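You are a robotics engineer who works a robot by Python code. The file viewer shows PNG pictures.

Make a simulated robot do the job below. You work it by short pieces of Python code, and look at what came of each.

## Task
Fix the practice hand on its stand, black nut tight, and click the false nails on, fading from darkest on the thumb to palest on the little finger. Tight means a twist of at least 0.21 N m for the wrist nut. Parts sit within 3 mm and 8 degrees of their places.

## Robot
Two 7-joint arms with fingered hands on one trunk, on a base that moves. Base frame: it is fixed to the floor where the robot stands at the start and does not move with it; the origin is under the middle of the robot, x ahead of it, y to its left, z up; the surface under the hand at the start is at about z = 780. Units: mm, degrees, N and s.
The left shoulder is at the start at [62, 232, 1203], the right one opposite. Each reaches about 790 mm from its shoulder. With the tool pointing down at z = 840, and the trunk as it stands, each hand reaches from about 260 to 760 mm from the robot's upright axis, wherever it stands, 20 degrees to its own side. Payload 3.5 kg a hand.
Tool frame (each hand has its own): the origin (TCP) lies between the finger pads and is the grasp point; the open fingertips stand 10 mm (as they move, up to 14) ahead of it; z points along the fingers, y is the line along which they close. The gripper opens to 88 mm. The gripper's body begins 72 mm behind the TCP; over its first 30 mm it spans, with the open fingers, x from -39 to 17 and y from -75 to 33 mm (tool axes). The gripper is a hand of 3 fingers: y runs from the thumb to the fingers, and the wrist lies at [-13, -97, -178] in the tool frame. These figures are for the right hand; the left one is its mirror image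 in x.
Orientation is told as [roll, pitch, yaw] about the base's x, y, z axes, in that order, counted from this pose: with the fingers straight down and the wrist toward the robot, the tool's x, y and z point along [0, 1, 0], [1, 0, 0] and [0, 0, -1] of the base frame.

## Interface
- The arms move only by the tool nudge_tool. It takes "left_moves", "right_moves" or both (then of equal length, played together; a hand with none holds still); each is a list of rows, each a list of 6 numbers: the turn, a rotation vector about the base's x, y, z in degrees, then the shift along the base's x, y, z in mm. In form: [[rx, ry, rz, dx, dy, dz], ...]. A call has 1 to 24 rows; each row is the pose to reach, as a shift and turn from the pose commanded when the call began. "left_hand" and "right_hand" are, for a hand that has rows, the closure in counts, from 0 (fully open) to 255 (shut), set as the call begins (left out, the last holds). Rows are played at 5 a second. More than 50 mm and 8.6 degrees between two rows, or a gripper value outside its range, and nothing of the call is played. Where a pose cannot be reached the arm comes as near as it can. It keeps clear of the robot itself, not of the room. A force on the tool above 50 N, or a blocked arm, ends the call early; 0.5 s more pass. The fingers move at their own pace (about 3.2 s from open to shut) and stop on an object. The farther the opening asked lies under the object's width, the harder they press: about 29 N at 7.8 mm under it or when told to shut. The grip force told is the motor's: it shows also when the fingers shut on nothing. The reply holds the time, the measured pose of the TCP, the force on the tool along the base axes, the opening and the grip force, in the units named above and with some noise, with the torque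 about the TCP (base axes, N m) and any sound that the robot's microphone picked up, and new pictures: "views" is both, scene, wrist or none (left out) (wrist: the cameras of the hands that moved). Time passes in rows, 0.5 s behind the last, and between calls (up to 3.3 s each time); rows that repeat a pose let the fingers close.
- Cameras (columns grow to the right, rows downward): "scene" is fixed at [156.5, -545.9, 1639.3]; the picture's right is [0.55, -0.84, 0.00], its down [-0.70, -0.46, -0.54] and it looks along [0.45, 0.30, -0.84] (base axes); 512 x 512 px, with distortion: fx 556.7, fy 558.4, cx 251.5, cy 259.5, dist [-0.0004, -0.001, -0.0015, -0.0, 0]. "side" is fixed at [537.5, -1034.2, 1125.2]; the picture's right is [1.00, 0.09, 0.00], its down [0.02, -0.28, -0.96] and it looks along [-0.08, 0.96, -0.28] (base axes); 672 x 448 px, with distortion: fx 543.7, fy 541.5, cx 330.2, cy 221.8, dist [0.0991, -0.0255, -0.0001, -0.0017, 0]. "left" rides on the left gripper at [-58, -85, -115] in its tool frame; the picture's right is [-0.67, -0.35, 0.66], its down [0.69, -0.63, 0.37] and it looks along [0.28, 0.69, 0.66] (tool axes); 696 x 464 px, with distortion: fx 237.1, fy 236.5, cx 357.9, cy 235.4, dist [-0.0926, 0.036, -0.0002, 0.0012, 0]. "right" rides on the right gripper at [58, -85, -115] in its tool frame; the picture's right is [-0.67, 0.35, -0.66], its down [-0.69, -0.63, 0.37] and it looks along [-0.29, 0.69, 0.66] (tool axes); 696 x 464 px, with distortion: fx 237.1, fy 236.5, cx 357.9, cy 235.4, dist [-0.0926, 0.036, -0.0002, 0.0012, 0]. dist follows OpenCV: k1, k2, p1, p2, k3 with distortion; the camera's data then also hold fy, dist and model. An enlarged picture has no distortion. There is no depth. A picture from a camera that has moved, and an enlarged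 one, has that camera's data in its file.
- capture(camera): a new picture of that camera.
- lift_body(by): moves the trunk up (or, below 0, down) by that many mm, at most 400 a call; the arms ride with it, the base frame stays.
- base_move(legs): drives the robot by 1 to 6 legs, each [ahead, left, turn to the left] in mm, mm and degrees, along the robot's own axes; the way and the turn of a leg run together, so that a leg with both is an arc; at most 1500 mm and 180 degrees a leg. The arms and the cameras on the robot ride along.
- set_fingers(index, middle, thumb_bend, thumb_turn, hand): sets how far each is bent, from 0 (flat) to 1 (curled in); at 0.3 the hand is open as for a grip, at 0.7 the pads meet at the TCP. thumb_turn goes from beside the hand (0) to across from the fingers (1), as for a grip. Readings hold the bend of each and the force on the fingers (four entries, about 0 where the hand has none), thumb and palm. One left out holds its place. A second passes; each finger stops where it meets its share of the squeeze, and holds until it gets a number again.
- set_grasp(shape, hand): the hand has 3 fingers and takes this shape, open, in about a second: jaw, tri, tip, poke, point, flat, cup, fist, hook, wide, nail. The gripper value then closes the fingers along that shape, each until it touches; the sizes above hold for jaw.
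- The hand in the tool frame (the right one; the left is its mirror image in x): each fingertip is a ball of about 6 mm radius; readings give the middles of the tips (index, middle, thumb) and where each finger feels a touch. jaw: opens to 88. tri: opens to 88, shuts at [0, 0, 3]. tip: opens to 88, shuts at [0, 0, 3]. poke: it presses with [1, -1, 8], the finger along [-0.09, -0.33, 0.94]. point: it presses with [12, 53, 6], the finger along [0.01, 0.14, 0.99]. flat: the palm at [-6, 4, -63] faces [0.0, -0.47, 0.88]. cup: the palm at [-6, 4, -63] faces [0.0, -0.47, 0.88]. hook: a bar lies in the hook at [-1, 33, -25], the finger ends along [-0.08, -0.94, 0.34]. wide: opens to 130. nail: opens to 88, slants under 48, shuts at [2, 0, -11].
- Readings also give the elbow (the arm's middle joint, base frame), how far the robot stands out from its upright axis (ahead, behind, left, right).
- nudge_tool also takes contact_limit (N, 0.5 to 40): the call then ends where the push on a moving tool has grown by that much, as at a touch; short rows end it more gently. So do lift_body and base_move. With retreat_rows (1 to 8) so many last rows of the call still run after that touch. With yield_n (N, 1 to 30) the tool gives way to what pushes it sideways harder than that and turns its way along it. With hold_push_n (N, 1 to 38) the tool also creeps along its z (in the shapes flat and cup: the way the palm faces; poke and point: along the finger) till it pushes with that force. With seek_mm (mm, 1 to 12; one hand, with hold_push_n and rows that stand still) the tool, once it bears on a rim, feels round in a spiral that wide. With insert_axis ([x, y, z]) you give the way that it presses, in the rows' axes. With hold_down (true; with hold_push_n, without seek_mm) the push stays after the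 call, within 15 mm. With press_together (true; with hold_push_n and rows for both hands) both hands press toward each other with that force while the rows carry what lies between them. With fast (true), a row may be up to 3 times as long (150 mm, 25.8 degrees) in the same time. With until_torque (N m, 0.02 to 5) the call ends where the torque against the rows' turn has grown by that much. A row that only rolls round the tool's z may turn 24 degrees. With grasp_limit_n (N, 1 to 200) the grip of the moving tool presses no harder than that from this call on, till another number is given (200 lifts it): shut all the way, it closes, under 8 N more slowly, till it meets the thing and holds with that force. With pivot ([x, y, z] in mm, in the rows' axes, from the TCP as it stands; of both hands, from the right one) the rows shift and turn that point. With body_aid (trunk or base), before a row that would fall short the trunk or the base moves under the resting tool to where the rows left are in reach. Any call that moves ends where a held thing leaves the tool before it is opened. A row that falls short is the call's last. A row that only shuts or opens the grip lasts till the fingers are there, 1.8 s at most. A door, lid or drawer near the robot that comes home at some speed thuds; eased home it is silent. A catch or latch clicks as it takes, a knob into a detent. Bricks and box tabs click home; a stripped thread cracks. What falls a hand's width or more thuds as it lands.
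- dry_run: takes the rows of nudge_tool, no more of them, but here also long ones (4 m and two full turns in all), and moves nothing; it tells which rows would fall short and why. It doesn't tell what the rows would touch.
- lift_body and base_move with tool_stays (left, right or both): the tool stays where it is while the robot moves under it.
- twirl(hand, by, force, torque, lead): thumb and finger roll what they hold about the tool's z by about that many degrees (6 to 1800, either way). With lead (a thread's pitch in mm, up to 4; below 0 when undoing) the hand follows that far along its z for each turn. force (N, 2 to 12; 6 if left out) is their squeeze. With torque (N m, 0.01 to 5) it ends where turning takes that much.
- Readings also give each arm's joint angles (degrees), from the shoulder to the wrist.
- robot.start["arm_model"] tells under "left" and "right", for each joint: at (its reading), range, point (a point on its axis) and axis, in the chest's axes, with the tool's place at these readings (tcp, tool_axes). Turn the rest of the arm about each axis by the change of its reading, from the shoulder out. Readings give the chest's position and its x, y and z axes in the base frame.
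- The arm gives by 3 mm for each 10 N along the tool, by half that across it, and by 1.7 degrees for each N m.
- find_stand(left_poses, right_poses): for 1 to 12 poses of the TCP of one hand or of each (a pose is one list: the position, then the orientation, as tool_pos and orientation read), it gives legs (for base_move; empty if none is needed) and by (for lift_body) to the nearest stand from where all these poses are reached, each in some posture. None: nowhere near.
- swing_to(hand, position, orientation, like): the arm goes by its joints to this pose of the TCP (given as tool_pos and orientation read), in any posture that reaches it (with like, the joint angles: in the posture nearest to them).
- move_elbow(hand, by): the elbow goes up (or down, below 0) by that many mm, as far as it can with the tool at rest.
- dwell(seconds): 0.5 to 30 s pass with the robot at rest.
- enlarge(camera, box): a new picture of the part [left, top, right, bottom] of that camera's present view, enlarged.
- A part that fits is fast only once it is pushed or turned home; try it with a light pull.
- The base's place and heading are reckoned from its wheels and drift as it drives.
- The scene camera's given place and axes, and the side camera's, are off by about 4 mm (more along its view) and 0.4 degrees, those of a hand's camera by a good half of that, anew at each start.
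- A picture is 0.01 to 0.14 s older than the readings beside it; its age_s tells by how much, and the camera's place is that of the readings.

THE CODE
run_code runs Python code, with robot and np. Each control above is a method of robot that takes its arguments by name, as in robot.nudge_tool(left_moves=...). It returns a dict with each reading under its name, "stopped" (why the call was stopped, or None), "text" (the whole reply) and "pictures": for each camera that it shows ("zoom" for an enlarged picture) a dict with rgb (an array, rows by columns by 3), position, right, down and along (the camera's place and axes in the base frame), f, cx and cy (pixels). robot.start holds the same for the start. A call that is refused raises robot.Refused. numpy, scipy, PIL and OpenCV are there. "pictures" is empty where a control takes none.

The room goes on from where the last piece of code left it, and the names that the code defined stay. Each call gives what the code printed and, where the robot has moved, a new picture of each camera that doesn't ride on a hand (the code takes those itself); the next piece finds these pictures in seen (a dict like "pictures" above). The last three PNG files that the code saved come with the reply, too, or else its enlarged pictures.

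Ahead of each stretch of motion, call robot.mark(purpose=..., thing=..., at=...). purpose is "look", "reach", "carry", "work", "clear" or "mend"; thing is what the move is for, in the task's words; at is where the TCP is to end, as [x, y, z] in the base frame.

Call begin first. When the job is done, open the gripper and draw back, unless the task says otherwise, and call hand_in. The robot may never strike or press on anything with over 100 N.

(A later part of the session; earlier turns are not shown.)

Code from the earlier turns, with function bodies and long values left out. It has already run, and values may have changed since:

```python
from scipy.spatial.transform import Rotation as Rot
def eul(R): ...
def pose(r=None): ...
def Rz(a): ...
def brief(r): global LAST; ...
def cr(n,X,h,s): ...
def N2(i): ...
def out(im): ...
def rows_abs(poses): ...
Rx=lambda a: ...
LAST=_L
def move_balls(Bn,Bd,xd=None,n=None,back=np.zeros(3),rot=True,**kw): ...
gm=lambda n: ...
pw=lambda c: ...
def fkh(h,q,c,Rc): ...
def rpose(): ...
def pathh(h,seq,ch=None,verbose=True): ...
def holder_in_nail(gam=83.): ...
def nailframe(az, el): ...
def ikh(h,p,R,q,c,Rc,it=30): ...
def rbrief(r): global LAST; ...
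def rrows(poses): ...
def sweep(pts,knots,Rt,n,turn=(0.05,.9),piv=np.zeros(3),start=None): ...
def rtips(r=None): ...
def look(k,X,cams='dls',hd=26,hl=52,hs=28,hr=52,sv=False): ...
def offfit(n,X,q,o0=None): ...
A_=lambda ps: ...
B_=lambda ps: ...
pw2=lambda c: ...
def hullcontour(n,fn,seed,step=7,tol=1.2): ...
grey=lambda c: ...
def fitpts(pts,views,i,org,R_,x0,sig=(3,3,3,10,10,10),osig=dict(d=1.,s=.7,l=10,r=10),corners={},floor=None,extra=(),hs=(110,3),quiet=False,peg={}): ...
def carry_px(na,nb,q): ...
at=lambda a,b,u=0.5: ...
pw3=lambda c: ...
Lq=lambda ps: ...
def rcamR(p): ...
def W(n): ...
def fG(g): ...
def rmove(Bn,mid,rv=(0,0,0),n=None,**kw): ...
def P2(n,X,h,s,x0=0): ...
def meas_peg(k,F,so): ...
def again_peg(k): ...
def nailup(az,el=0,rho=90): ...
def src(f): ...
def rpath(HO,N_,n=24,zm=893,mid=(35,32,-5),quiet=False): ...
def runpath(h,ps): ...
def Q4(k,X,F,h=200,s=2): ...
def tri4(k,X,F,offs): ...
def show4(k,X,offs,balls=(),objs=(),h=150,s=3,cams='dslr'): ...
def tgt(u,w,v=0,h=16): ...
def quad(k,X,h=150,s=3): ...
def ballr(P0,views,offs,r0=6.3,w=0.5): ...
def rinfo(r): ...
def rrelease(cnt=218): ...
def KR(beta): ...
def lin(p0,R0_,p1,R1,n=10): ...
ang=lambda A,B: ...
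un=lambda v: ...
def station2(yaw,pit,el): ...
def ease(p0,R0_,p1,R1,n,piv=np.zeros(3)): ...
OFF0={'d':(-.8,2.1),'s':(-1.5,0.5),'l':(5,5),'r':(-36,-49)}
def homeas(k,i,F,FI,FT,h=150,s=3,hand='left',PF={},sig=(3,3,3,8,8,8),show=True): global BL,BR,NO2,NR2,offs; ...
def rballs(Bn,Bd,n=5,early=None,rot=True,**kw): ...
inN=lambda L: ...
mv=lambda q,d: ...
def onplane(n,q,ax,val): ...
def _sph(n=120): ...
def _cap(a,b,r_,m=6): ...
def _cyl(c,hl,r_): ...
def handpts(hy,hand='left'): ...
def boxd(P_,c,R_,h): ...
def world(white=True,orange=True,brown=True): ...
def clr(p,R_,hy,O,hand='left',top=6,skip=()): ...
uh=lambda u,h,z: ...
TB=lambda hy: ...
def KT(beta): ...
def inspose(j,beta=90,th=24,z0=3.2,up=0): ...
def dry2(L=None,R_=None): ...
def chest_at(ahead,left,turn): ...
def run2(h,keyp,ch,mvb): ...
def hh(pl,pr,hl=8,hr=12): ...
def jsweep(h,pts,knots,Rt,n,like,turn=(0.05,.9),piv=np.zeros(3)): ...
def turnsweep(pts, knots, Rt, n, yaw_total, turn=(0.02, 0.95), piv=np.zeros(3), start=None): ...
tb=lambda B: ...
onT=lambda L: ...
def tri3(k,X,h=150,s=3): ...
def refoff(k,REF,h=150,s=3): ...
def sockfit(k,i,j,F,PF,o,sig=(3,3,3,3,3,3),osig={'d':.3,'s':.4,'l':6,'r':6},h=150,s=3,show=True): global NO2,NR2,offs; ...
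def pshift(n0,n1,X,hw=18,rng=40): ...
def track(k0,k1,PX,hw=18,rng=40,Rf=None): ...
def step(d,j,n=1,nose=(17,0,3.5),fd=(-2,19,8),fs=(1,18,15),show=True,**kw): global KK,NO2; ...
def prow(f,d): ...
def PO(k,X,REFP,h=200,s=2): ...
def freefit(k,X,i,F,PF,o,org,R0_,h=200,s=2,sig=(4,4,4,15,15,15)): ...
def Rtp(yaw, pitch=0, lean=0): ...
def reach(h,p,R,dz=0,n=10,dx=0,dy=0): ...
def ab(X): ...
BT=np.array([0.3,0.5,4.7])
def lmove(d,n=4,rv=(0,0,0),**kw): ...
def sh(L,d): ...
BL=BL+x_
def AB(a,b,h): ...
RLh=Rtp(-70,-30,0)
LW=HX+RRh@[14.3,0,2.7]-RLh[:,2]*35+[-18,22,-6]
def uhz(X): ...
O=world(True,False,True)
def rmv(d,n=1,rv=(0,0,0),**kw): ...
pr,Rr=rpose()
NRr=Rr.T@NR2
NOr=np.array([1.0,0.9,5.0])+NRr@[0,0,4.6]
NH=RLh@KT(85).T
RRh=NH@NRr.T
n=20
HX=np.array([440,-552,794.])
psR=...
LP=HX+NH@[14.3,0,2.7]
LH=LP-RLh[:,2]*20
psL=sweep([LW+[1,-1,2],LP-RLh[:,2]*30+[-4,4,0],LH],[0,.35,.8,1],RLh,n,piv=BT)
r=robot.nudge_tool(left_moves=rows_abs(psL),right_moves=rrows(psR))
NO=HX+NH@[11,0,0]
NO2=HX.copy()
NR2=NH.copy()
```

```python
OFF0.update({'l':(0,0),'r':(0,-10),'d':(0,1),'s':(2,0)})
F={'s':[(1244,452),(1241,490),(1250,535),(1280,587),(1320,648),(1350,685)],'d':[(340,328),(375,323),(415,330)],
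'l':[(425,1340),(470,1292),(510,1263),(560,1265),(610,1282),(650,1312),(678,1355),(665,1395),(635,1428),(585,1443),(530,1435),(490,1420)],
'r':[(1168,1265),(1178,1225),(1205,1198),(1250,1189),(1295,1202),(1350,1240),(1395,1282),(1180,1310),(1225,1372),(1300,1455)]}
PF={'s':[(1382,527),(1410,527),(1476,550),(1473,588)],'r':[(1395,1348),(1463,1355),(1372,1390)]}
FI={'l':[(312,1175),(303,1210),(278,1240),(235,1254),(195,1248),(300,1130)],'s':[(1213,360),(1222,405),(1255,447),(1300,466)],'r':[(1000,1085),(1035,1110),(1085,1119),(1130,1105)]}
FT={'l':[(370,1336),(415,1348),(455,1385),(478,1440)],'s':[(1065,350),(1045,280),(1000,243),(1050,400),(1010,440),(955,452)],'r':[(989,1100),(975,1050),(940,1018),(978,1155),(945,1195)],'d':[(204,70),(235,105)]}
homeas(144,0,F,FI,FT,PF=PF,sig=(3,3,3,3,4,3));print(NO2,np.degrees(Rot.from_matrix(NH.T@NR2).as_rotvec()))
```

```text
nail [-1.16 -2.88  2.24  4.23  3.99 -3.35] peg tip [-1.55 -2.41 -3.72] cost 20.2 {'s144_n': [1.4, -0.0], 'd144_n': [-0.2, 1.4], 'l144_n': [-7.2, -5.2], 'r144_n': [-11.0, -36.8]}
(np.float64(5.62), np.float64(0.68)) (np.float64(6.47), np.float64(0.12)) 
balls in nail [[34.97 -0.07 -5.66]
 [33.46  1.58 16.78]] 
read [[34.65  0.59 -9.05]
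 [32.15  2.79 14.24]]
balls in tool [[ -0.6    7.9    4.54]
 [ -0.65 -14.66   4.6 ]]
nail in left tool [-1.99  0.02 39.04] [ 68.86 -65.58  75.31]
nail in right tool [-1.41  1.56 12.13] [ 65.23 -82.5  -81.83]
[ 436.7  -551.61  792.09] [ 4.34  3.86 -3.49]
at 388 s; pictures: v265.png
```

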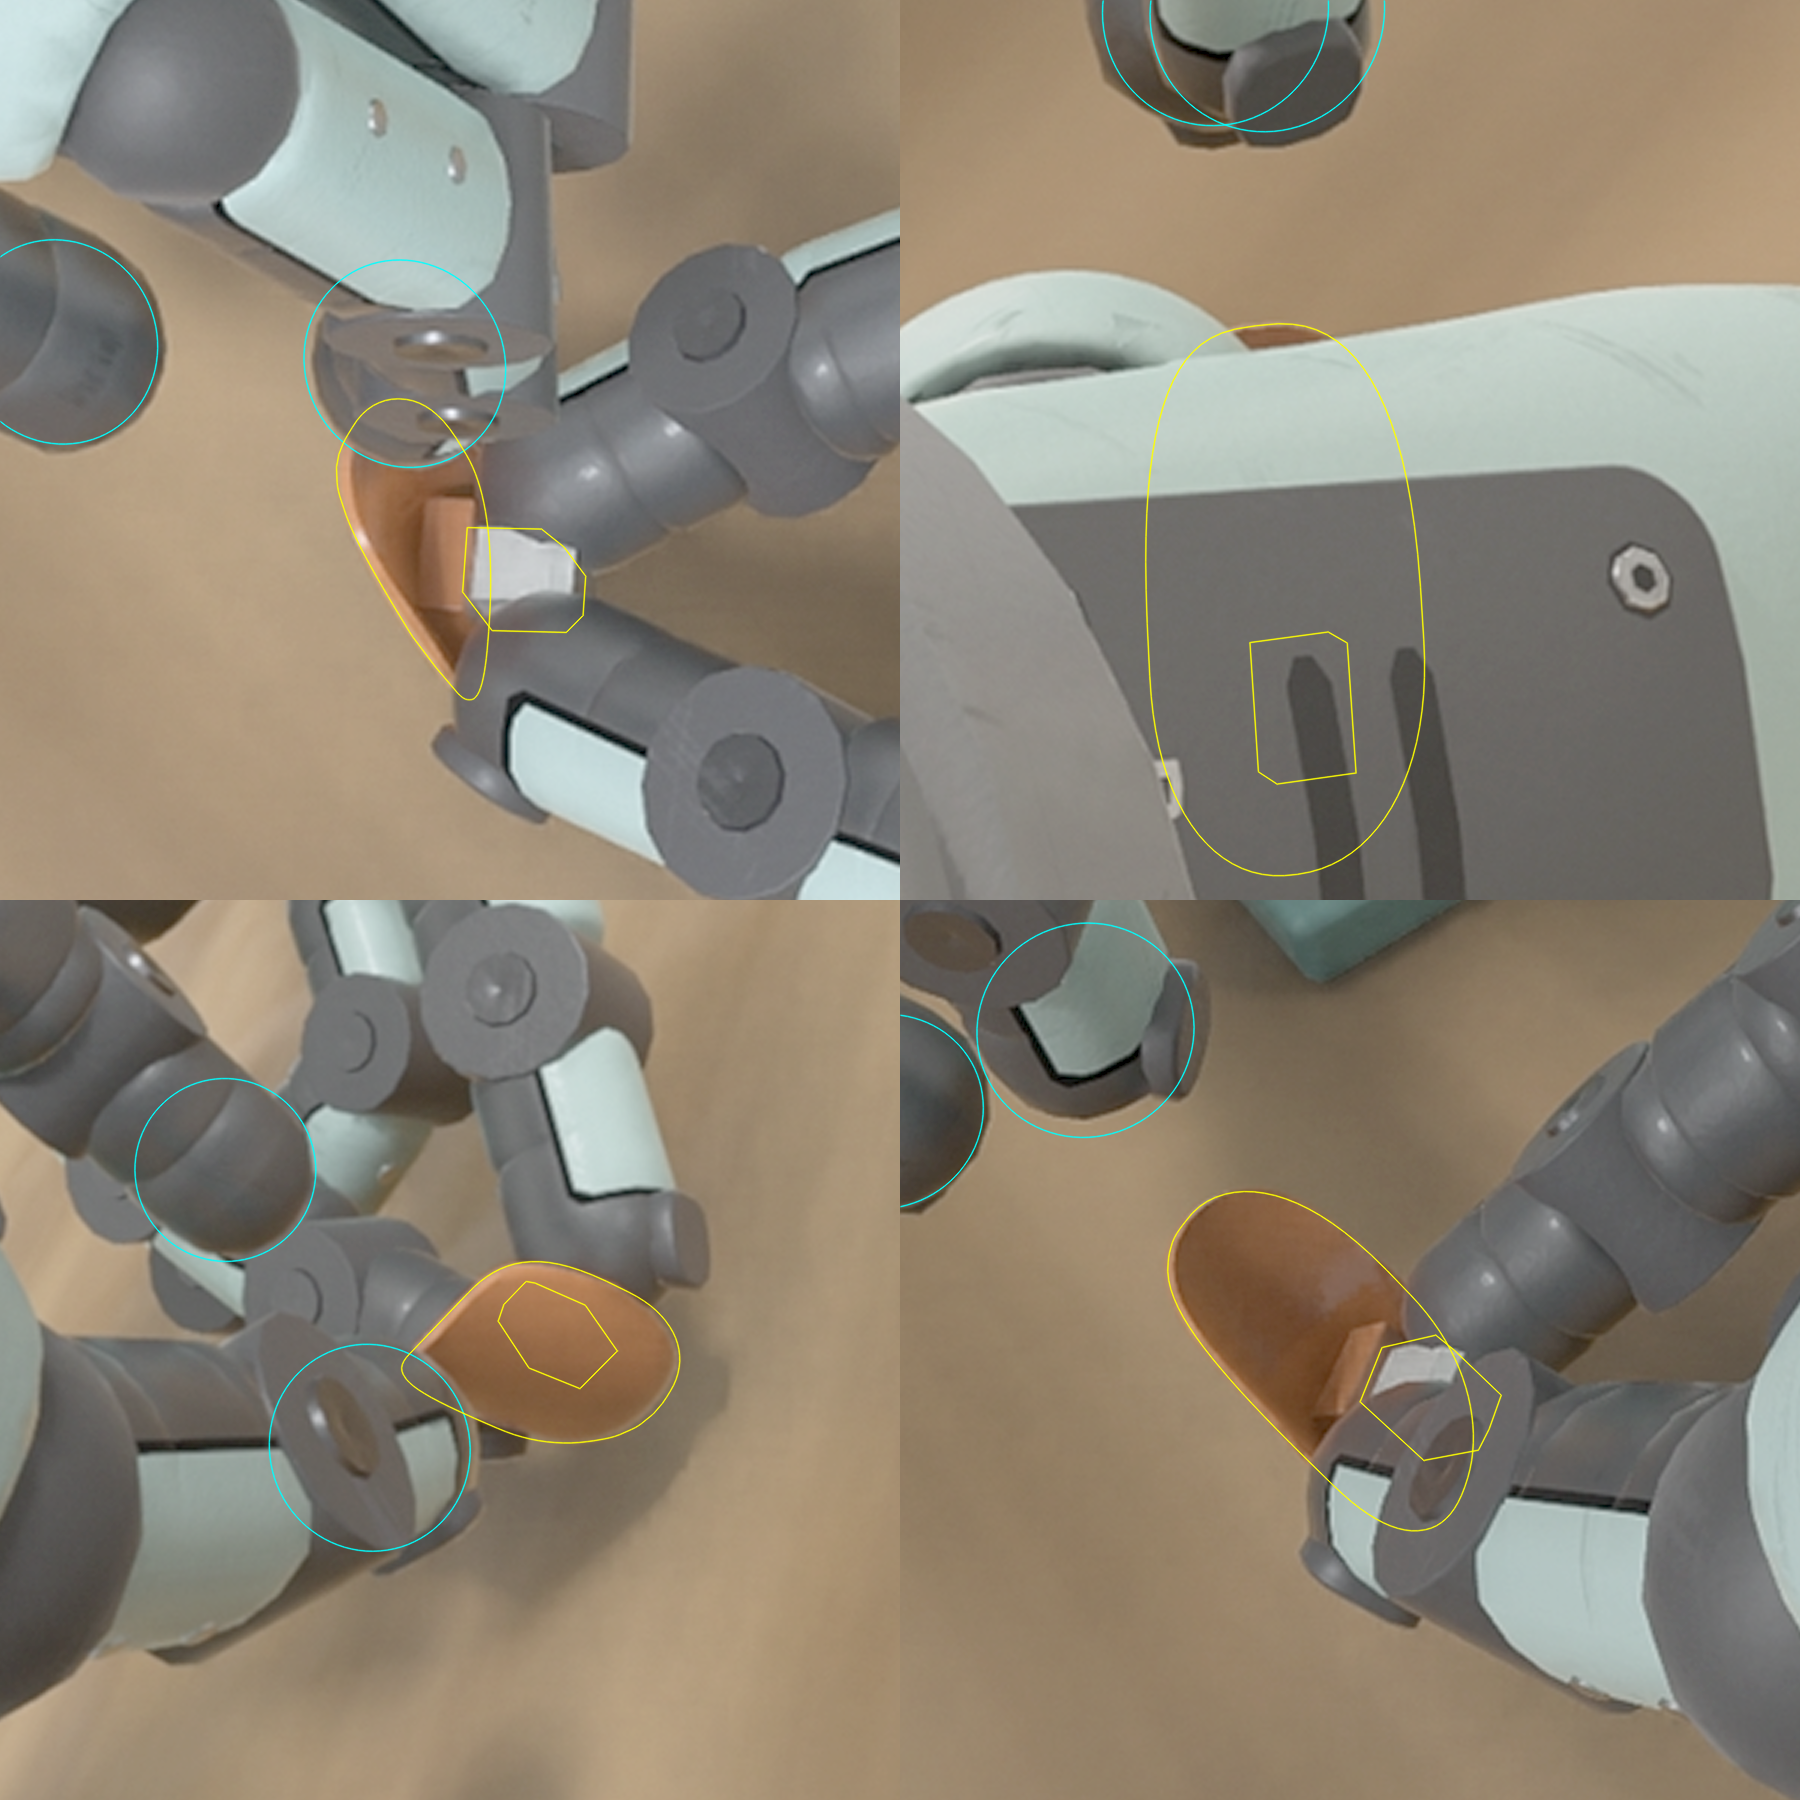

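```python
Bd=NO2+np.array([[14.1,0,-8.2],[14.5,0,14.3]])@NR2.T
robot.mark(purpose='reach',thing='orange false nail',at=(Bd.mean(0)-RLh@BT).round(1).tolist())
move_balls(BL,Bd,n=5)
NO=NO2+NR2@[11,0,1];look(145,NO,'dslr',hd=34,hs=32,hl=64,hr=64);quad(145,NO)
```

```text
turn [4.05 3.45 3.6 ] shift [  2.69 -10.75 -16.75]
t: 389.0 | tool_pos: [436.2, -543.0, 810.8] | orientation: [-1.8, -24.6, -65.7] | wrist_force: [0.0, -0.3, 0.1] | ft_torque: [-0.04, 0.03, -0.01] | finger_gap: 9.5 | gripper_force: 0.1 | finger forces: [0.0, 0.0, 0.1, 0.1, 0.0, 0.1] | fingertips: [[-0.1, 11.2, 2.6], [6.8, -3.3, -41.1], [0.3, -12.3, 3.6]] | joint angles: [32.7, 13.2, -48.9, 99.6, 28.6, -50.0, 28.7]
at 389 s; pictures: scene, side, v266.png
```

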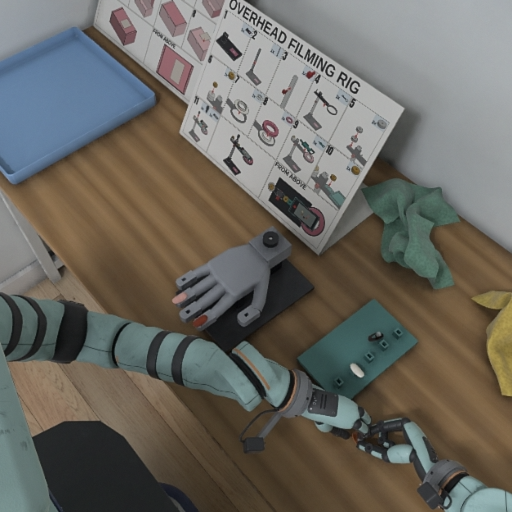

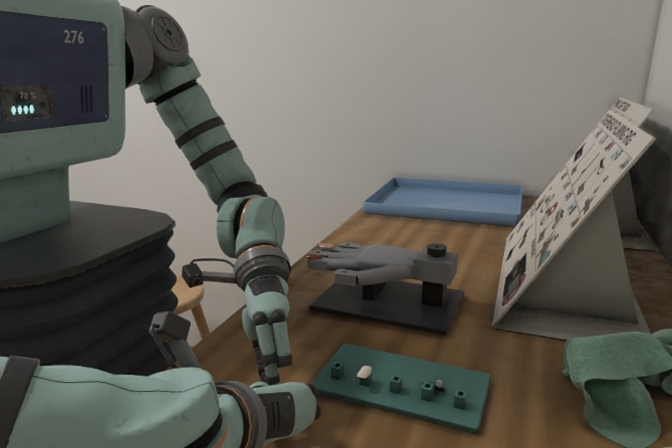

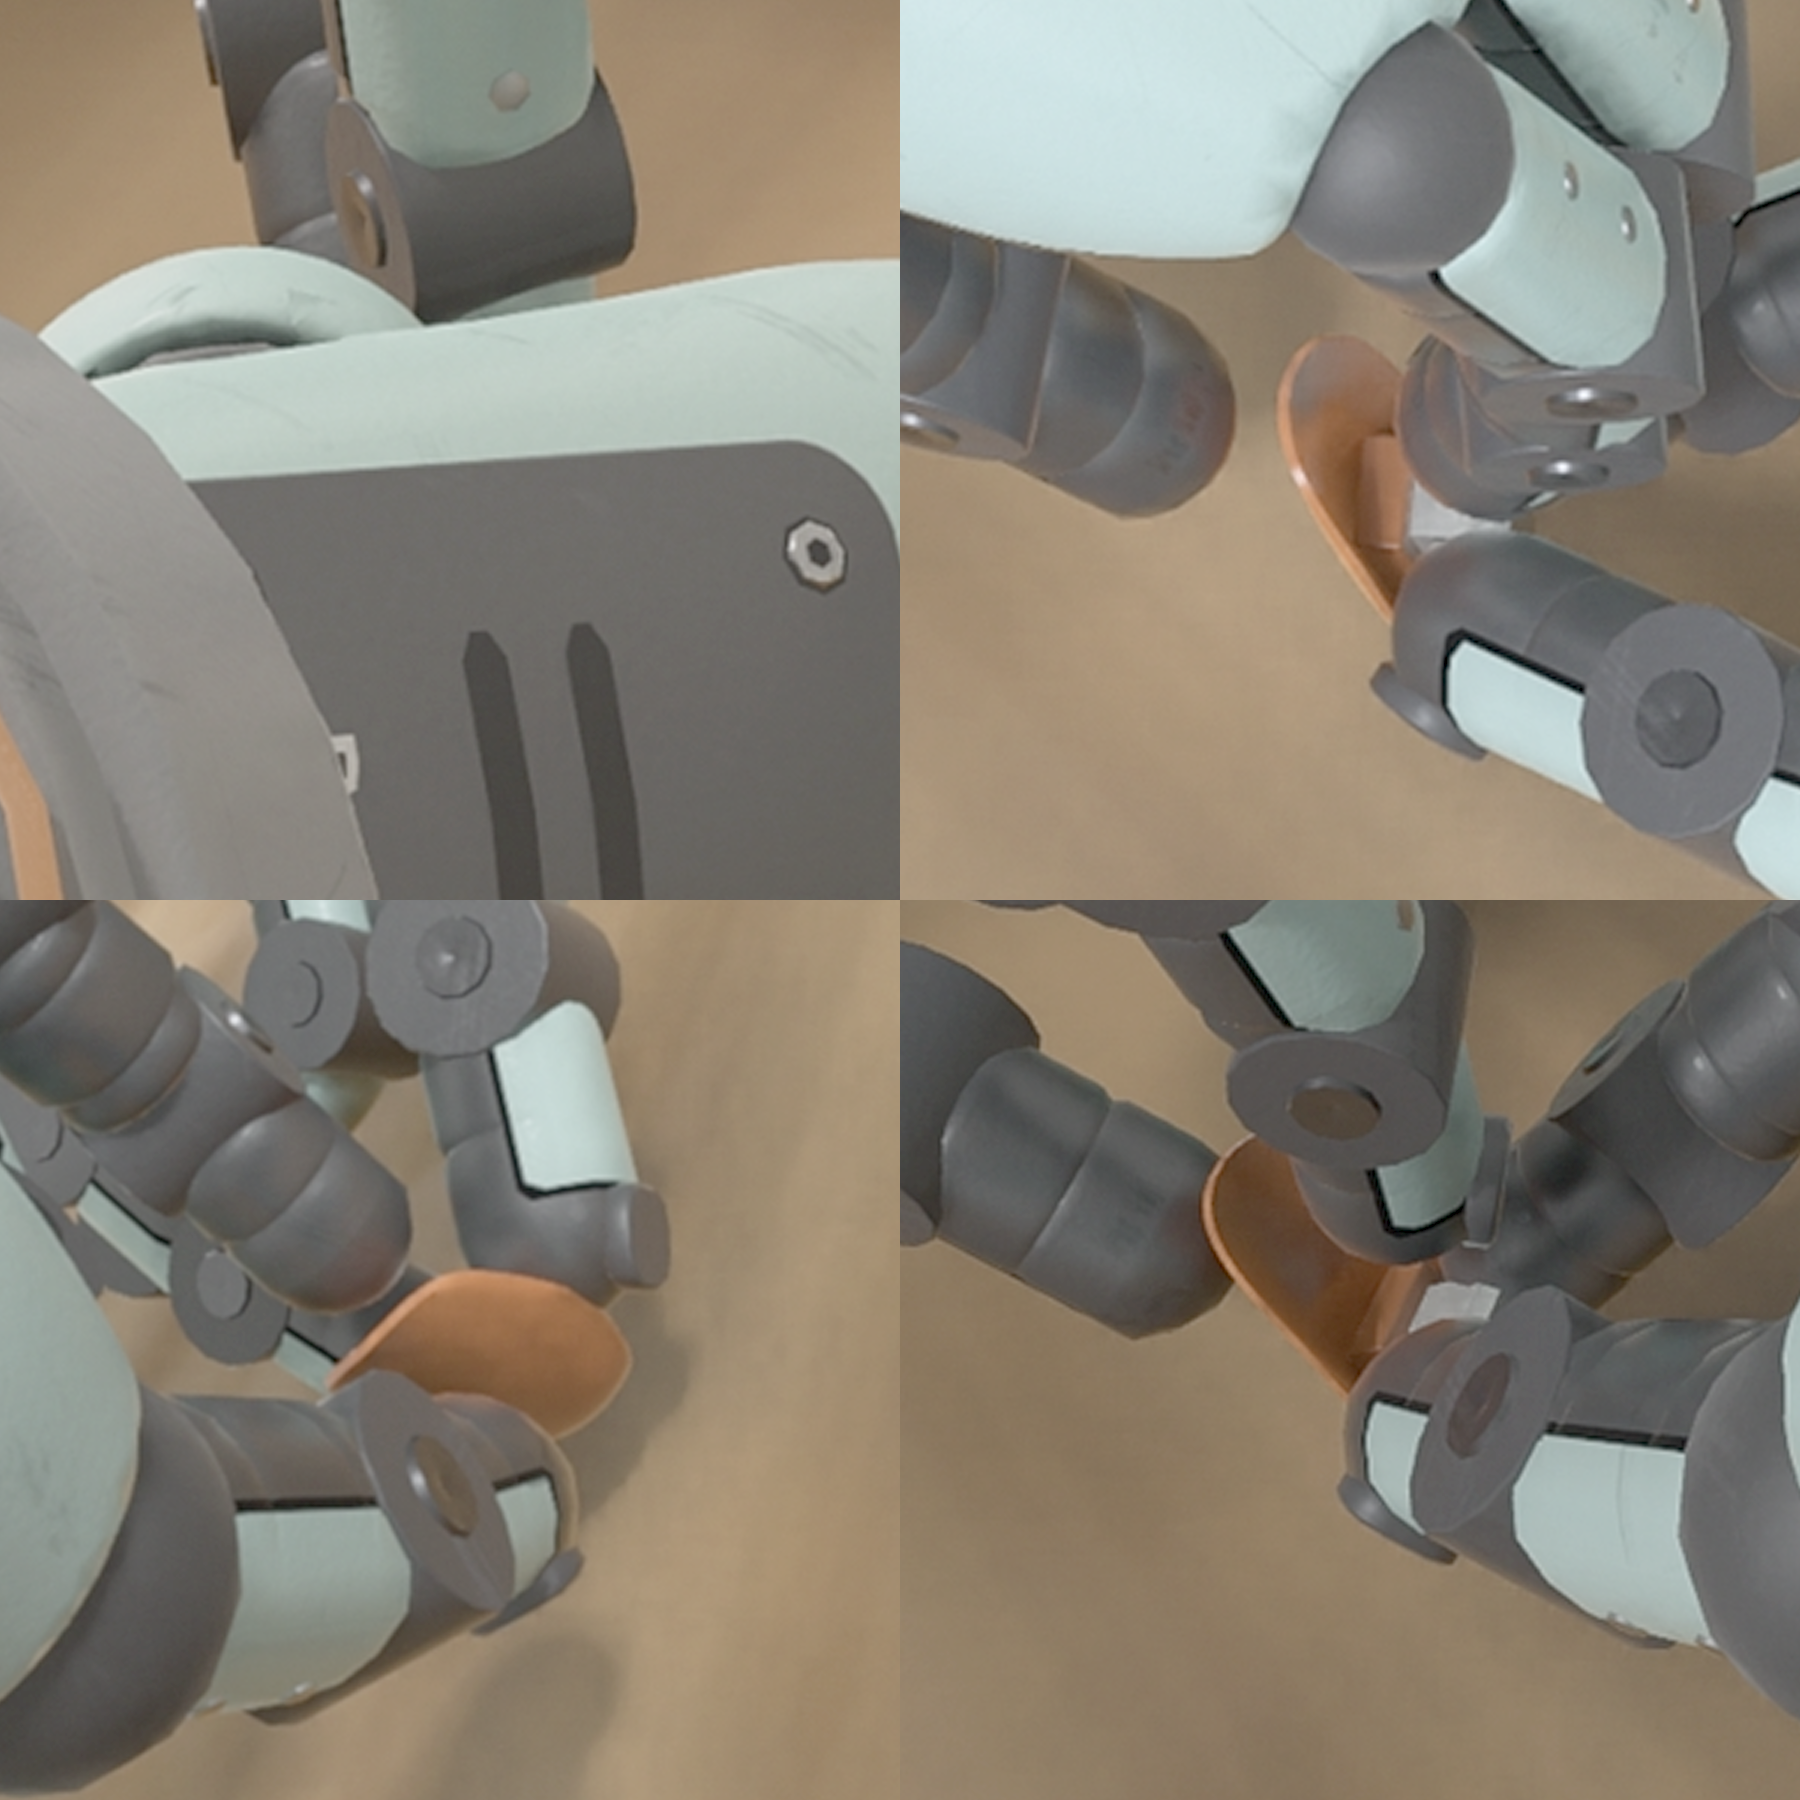

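```python
OFF0.update({'l':(-7,-5),'r':(-11,-36),'d':(0,1.3),'s':(1.4,0)})
F={'s':[(1320,336),(1295,352),(1280,390),(1279,430),(1288,472),(1318,525),(1358,585),(1388,622),(1360,340),(1392,365)],
'l':[(335,1372),(385,1322),(440,1277),(490,1271),(550,1280),(600,1310),(632,1357),(615,1395),(580,1428)],
'r':[(1203,1202),(1213,1162),(1240,1140),(1215,1247),(1260,1309),(1335,1390)]}
PF={'s':[(1511,525)],'r':[(1430,1285),(1498,1291),(1407,1326)]}
FI={'l':[(412,1235),(403,1268),(378,1298),(335,1313),(295,1306),(402,1188)],'s':[(1396,410),(1405,455),(1438,497),(1485,518)],'r':[(1318,1228),(1352,1254),(1402,1264),(1445,1252),(1296,1185)]}
FT={'l':[(470,1394),(515,1406),(555,1443),(578,1498)],'s':[(1236,410),(1217,345),(1172,308),(1222,465),(1182,505),(1127,517)],'r':[(1228,1290),(1190,1320),(1135,1338)]}
homeas(145,0,F,FI,FT,PF=PF,sig=(1,1,1,2,2,2));print(NO2,np.degrees(Rot.from_matrix(NH.T@NR2).as_rotvec()))
```

```text
nail [ 0.43 -0.06  0.01 -0.7  -0.44  0.05] peg tip [ 0.47 -0.13 -5.99] cost 10.2 {'s145_n': [1.2, -0.2], 'l145_n': [-8.0, -3.4], 'r145_n': [-9.6, -35.5]}
(np.float64(5.71), np.float64(0.31)) (np.float64(6.49), np.float64(0.3)) 
balls in nail [[14.15  0.86 -8.66]
 [14.75  0.7  13.98]] 
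read [[ 13.92   2.05 -11.47]
 [ 13.59   2.3   12.05]]
balls in tool [[ -0.86   8.38   4.91]
 [ -0.85 -14.28   4.94]]
nail in left tool [-2.14  0.1  19.26] [ 69.22 -72.1   69.64]
nail in right tool [-0.99  1.48 12.08] [ 64.51 -82.22 -82.52]
[ 436.59 -551.45  792.48] [ 3.63  3.44 -3.43]
at 389 s; pictures: v267.png
```

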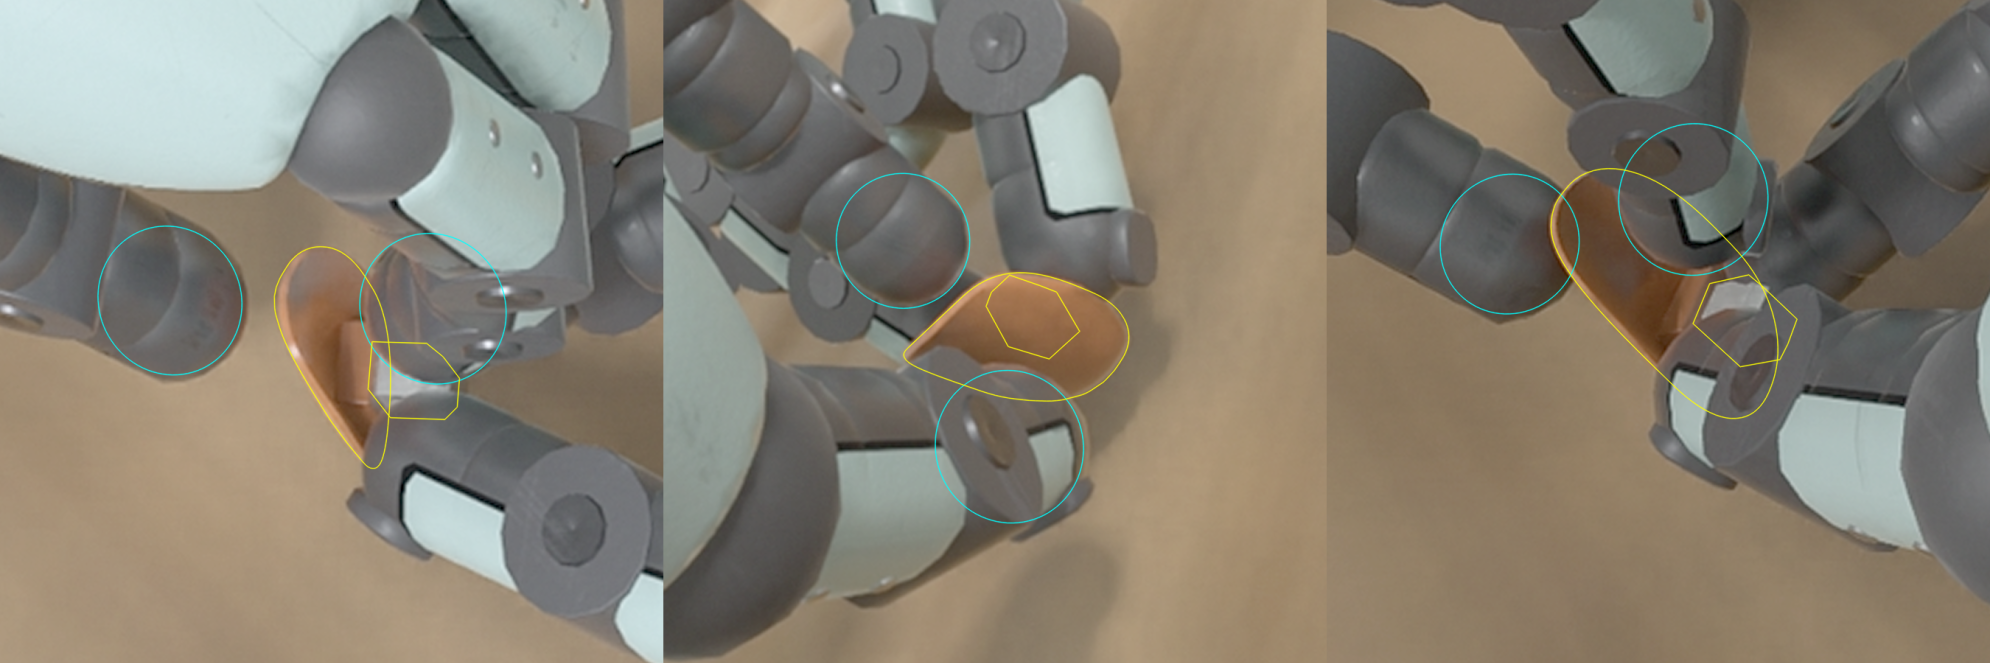

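```python
r=robot.nudge_tool(left_moves=[[0]*6],left_hand=255,grasp_limit_n=1.8);brief(r)
look(146,NO,'slr',hd=34,hs=32,hl=64,hr=64);out(np.hstack([cr(f'{c}146_n',NO,110,3) for c in 'slr']))
```

```text
t: 390.1 | tool_pos: [436.0, -542.9, 811.0] | orientation: [-1.8, -24.6, -65.7] | wrist_force: [-0.1, 1.2, -0.2] | mean force: [-0.31, 0.16, -0.04] | ft_torque: [0.0, -0.04, -0.03] | finger_gap: 0.2 | gripper_force: 2.1 | finger forces: [1.7, 0.1, 0.0, 0.0, 2.0, 0.1] | fingertips: [[-0.9, 7.8, 2.9], [7.2, -2.6, -42.2], [0.3, -5.9, 1.9]] | touch: [[-1.5, 1.9, 4.4], -, [0.4, 0.6, 3.7]] | joint angles: [32.7, 13.2, -48.9, 99.7, 28.6, -50.0, 28.7]
at 390 s; pictures: scene, side, v268.png
```

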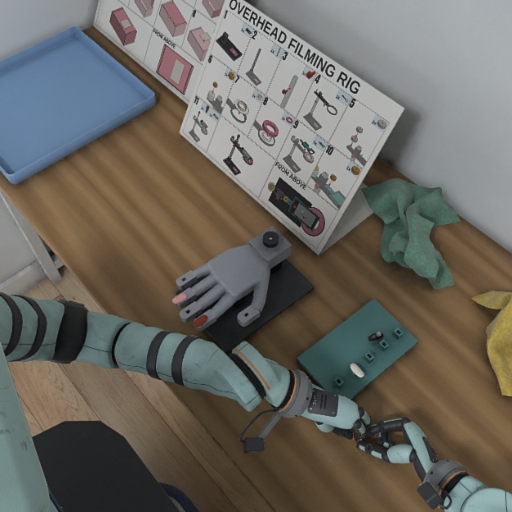

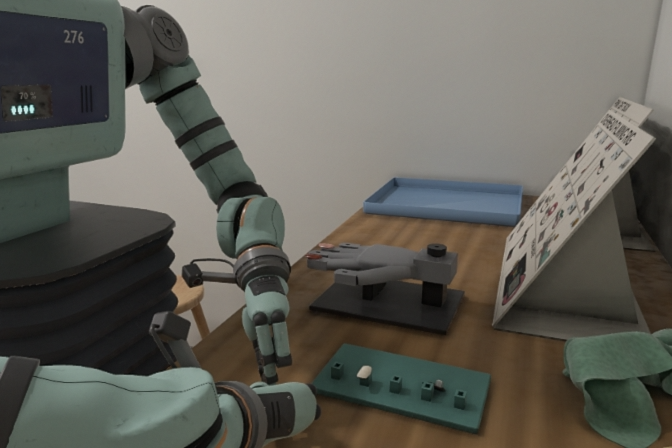

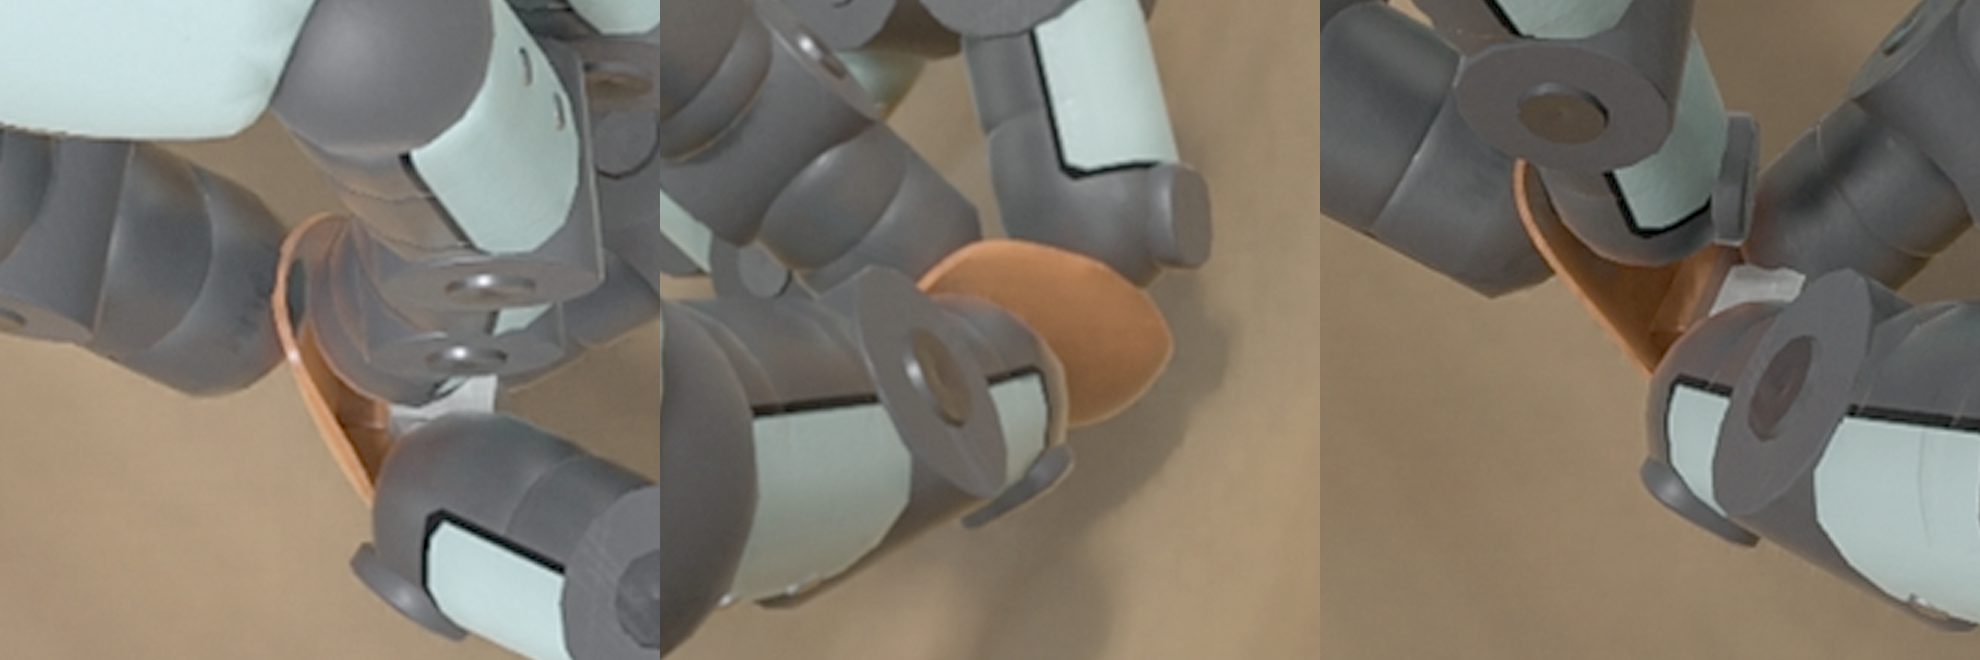

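```python
pr,Rr=rpose();d=un(-Rr[:,2])*28+[0,0,0]
robot.mark(purpose='clear',thing='orange false nail',at=(pr+d).round(1).tolist())
r=robot.nudge_tool(right_moves=[[0,0,0,*(d*f).round(2).tolist()] for f in(0,.03,.2,.55,.87,1)],right_hand=233);rbrief(r)
print(r['left_finger forces'] if 'left_finger forces' in r else '')
look(147,NO,'dslr',hd=34,hs=32,hl=64,hr=64);quad(147,NO)
```

```text
t: 392.6 | tool_pos: [450.9, -582.2, 815.1] | orientation: [56.3, 4.9, 19.0] | wrist_force: [0.3, -0.3, 0.0] | ft_torque: [0.0, 0.01, 0.01] | finger_gap: 7.1 | gripper_force: 0.1 | finger forces: [0.0, 0.0, 0.1, 0.0, 0.0, 0.1] | fingertips: [[1.0, 7.5, 3.0], [-7.0, -2.5, -40.1], [0.1, -11.0, 1.9]] | joint angles: [44.2, 53.5, -54.6, 79.9, 146.4, -56.4, -1.3] | elbow: [151.1, -809.6, 1015.6]
[2.2, 0.1, 0.0, 0.0, 2.2, 0.1]
at 393 s; pictures: scene, side, v269.png
```

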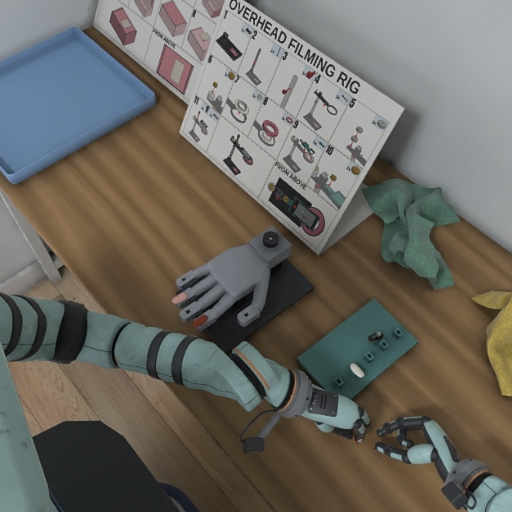

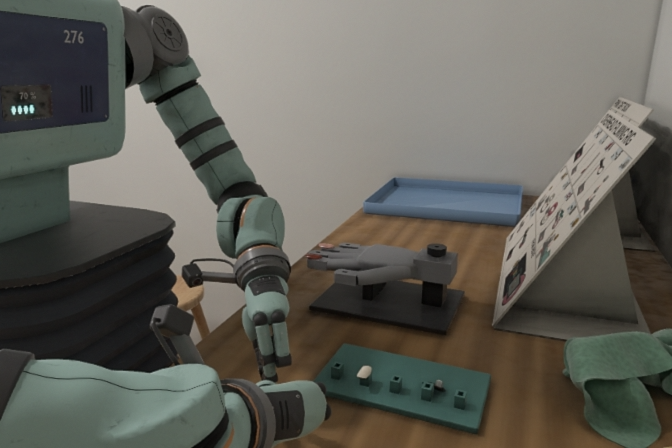

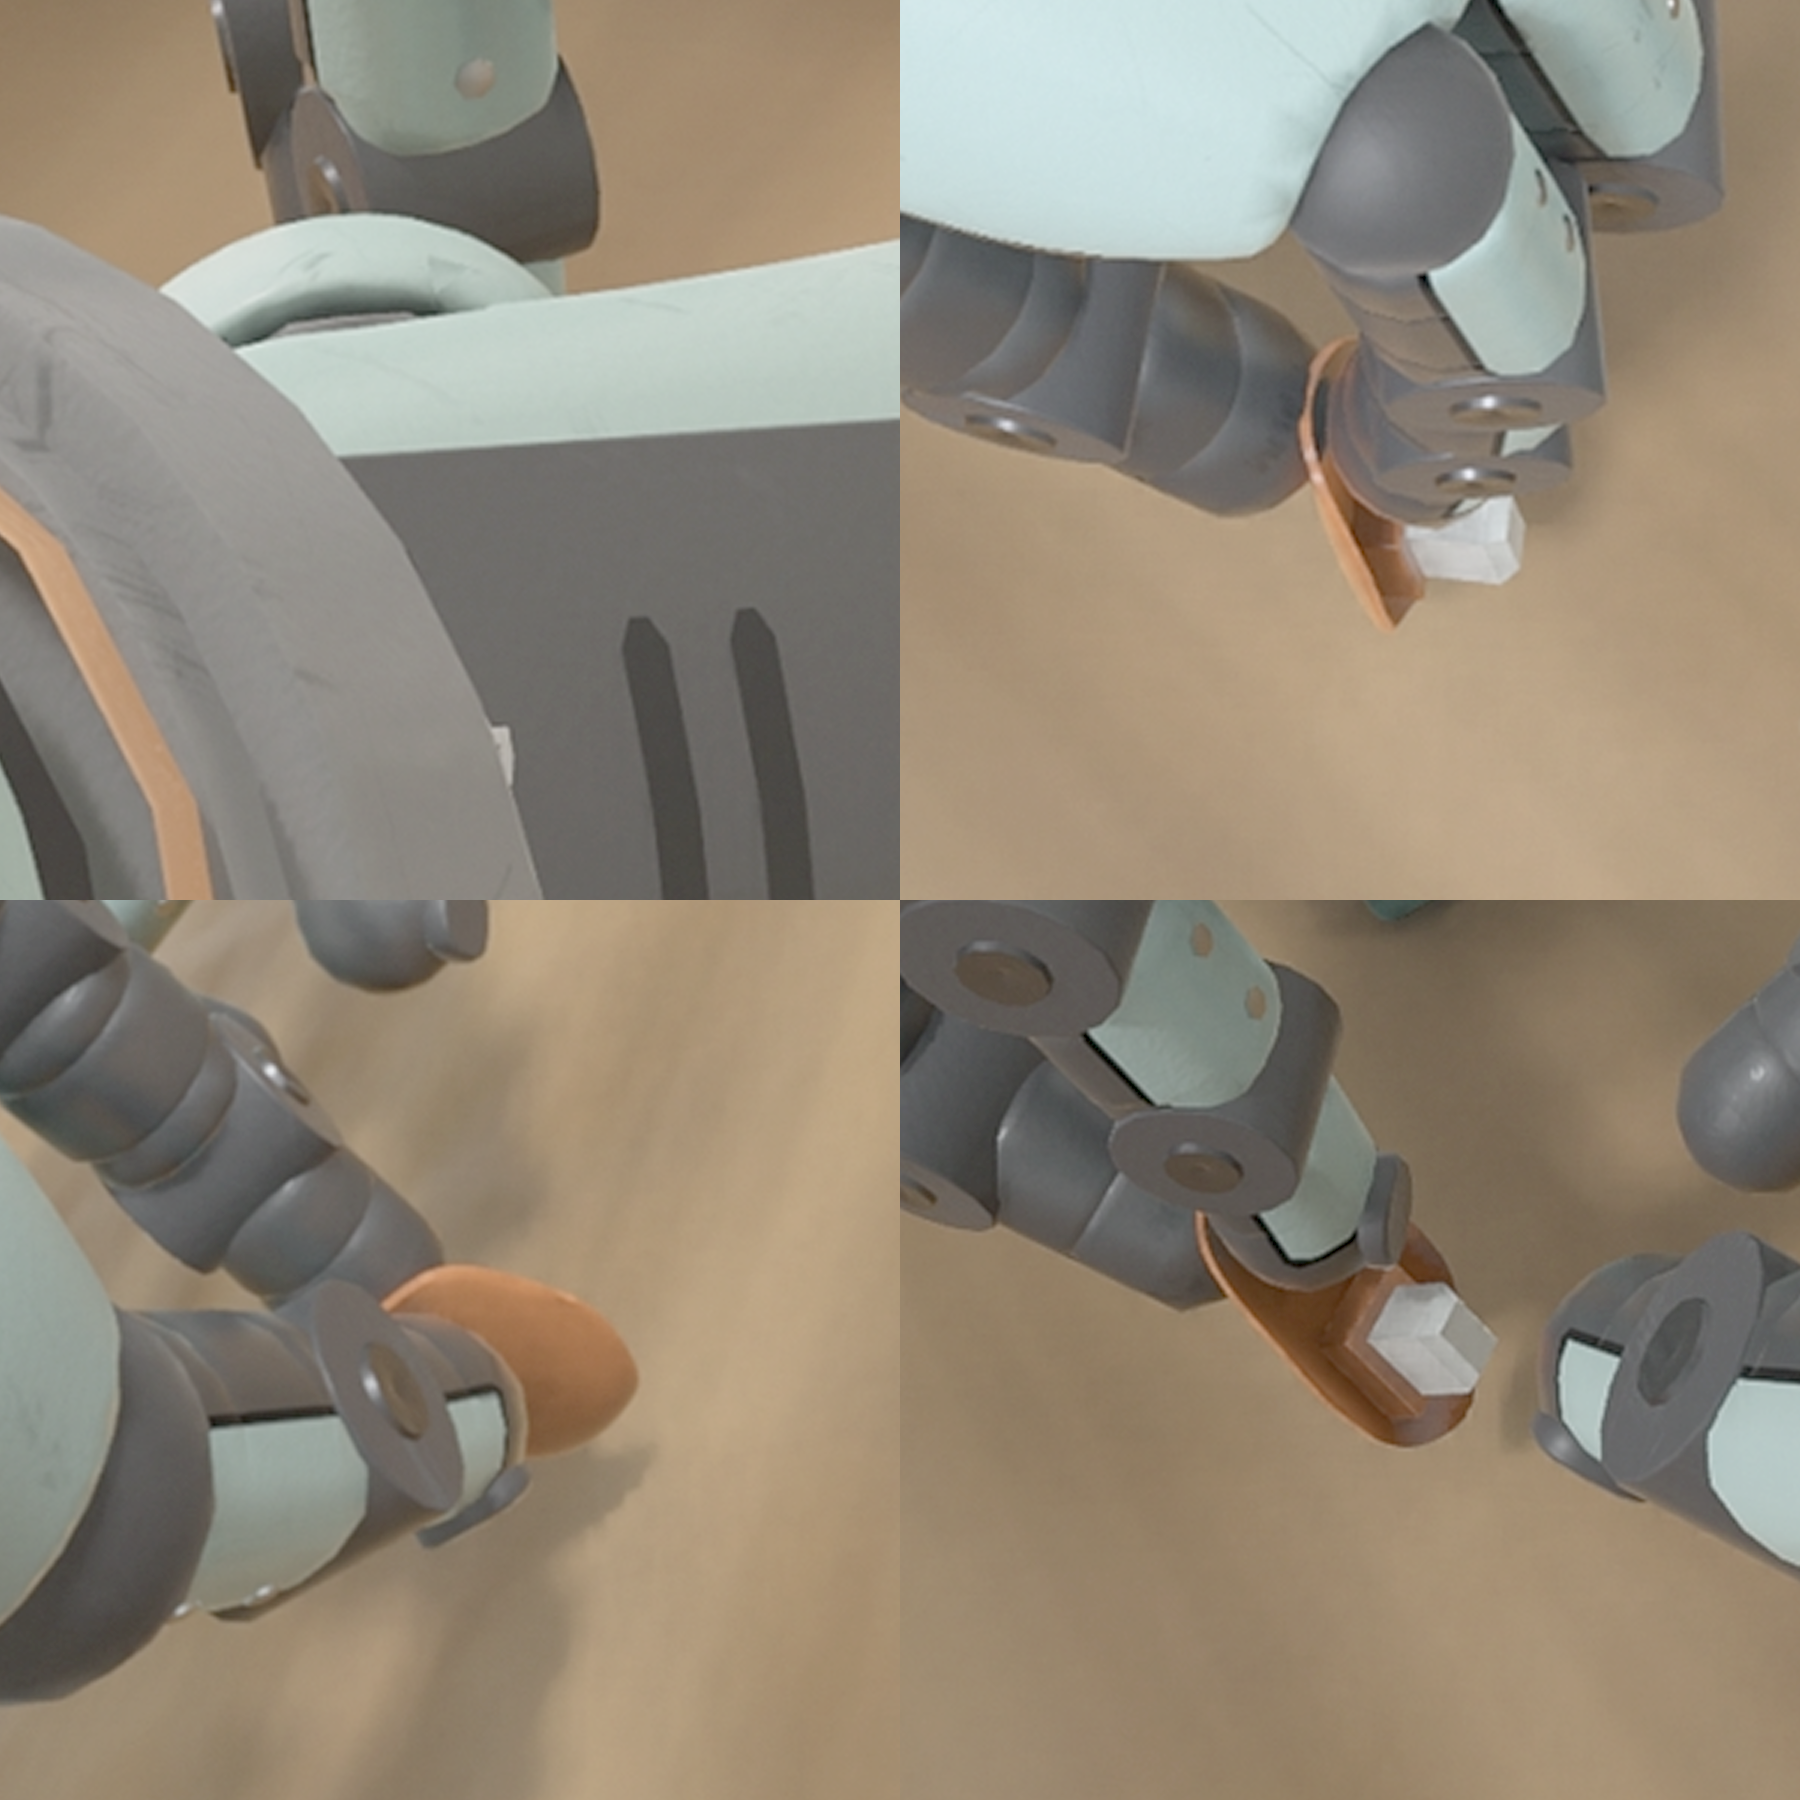

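```python
F={'s':[(1345,339),(1320,350),(1306,390),(1300,430),(1310,480),(1335,545),(1368,610),(1392,631)],
'l':[(390,1302),(415,1277),(450,1264),(510,1272),(570,1296),(610,1330),(638,1378),(622,1412),(590,1440),(540,1456)],
'r':[(1196,1225),(1208,1270),(1245,1325),(1300,1388),(1355,1430),(1405,1447),(1450,1432),(1471,1405),(1420,1232),(1450,1272)]}
PF={'s':[(1512,497),(1525,522),(1521,565),(1501,584),(1430,578)],'r':[(1448,1286),(1497,1340),(1472,1391),(1425,1396),(1367,1340),(1400,1288)]}
FI={'l':[(442,1250),(430,1220),(262,1305)],'s':[(1325,415),(1335,465),(1368,503),(1415,526)],'r':[(1222,1252),(1250,1278),(1295,1291),(1340,1281)]}
FT={'l':[(420,1316),(462,1328),(500,1362),(524,1415)],'s':[(1308,345),(1275,310),(1300,482),(1270,506),(1225,517)],'r':[(1215,1300),(1180,1310)]}
homeas(147,0,F,FI,FT,PF=PF,sig=(2,2,2,8,8,8));print(NO2,np.degrees(Rot.from_matrix(NH.T@NR2).as_rotvec()))
p,R=pose();NL=R.T@NR2;print(NL,np.degrees(Rot.from_matrix(KT(90)@NL).as_rotvec()));print(LAST['left_fingertips'],LAST['left_touch'])
```

```text
nail [ 2.16 -1.38 -0.96 -1.14  4.39 -0.17] peg tip [ 1.7  -1.5  -6.94] cost 18.0 {'s147_n': [1.6, -0.3], 'l147_n': [-3.5, 9.6], 'r147_n': [-10.5, -30.1]}
(np.float64(5.84), np.float64(0.45)) (np.float64(6.62), np.float64(0.37)) 
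balls in nail [[15.64  0.22 -3.54]
 [15.83  0.63  9.23]] 
read [[11.2   2.44 -5.64]
 [11.54  4.01  9.04]]
balls in tool [[-2.72  5.36  1.79]
 [-1.94 -7.37  1.  ]]
nail in left tool [-3.32  1.05 17.23] [ 65.18 -69.29  70.69]
nail in right tool [ 1.65 -3.03 39.47] [ 66.37 -78.13 -79.93]
[ 435.4  -551.83  794.91] [ 2.62  7.87 -3.39]
[[ 0.03  1.    0.03]
 [ 0.05  0.03 -1.  ]
 [-1.    0.03 -0.05]] [-1.62  2.79  1.79]
[[-1.1, 7.3, 3.9], [7.4, -2.9, -43.4], [0.9, -7.3, 2.9]] [[-1.2, 1.7, 4.2], None, [0.2, -1.1, 3.0]]
at 393 s; pictures: v270.png
```

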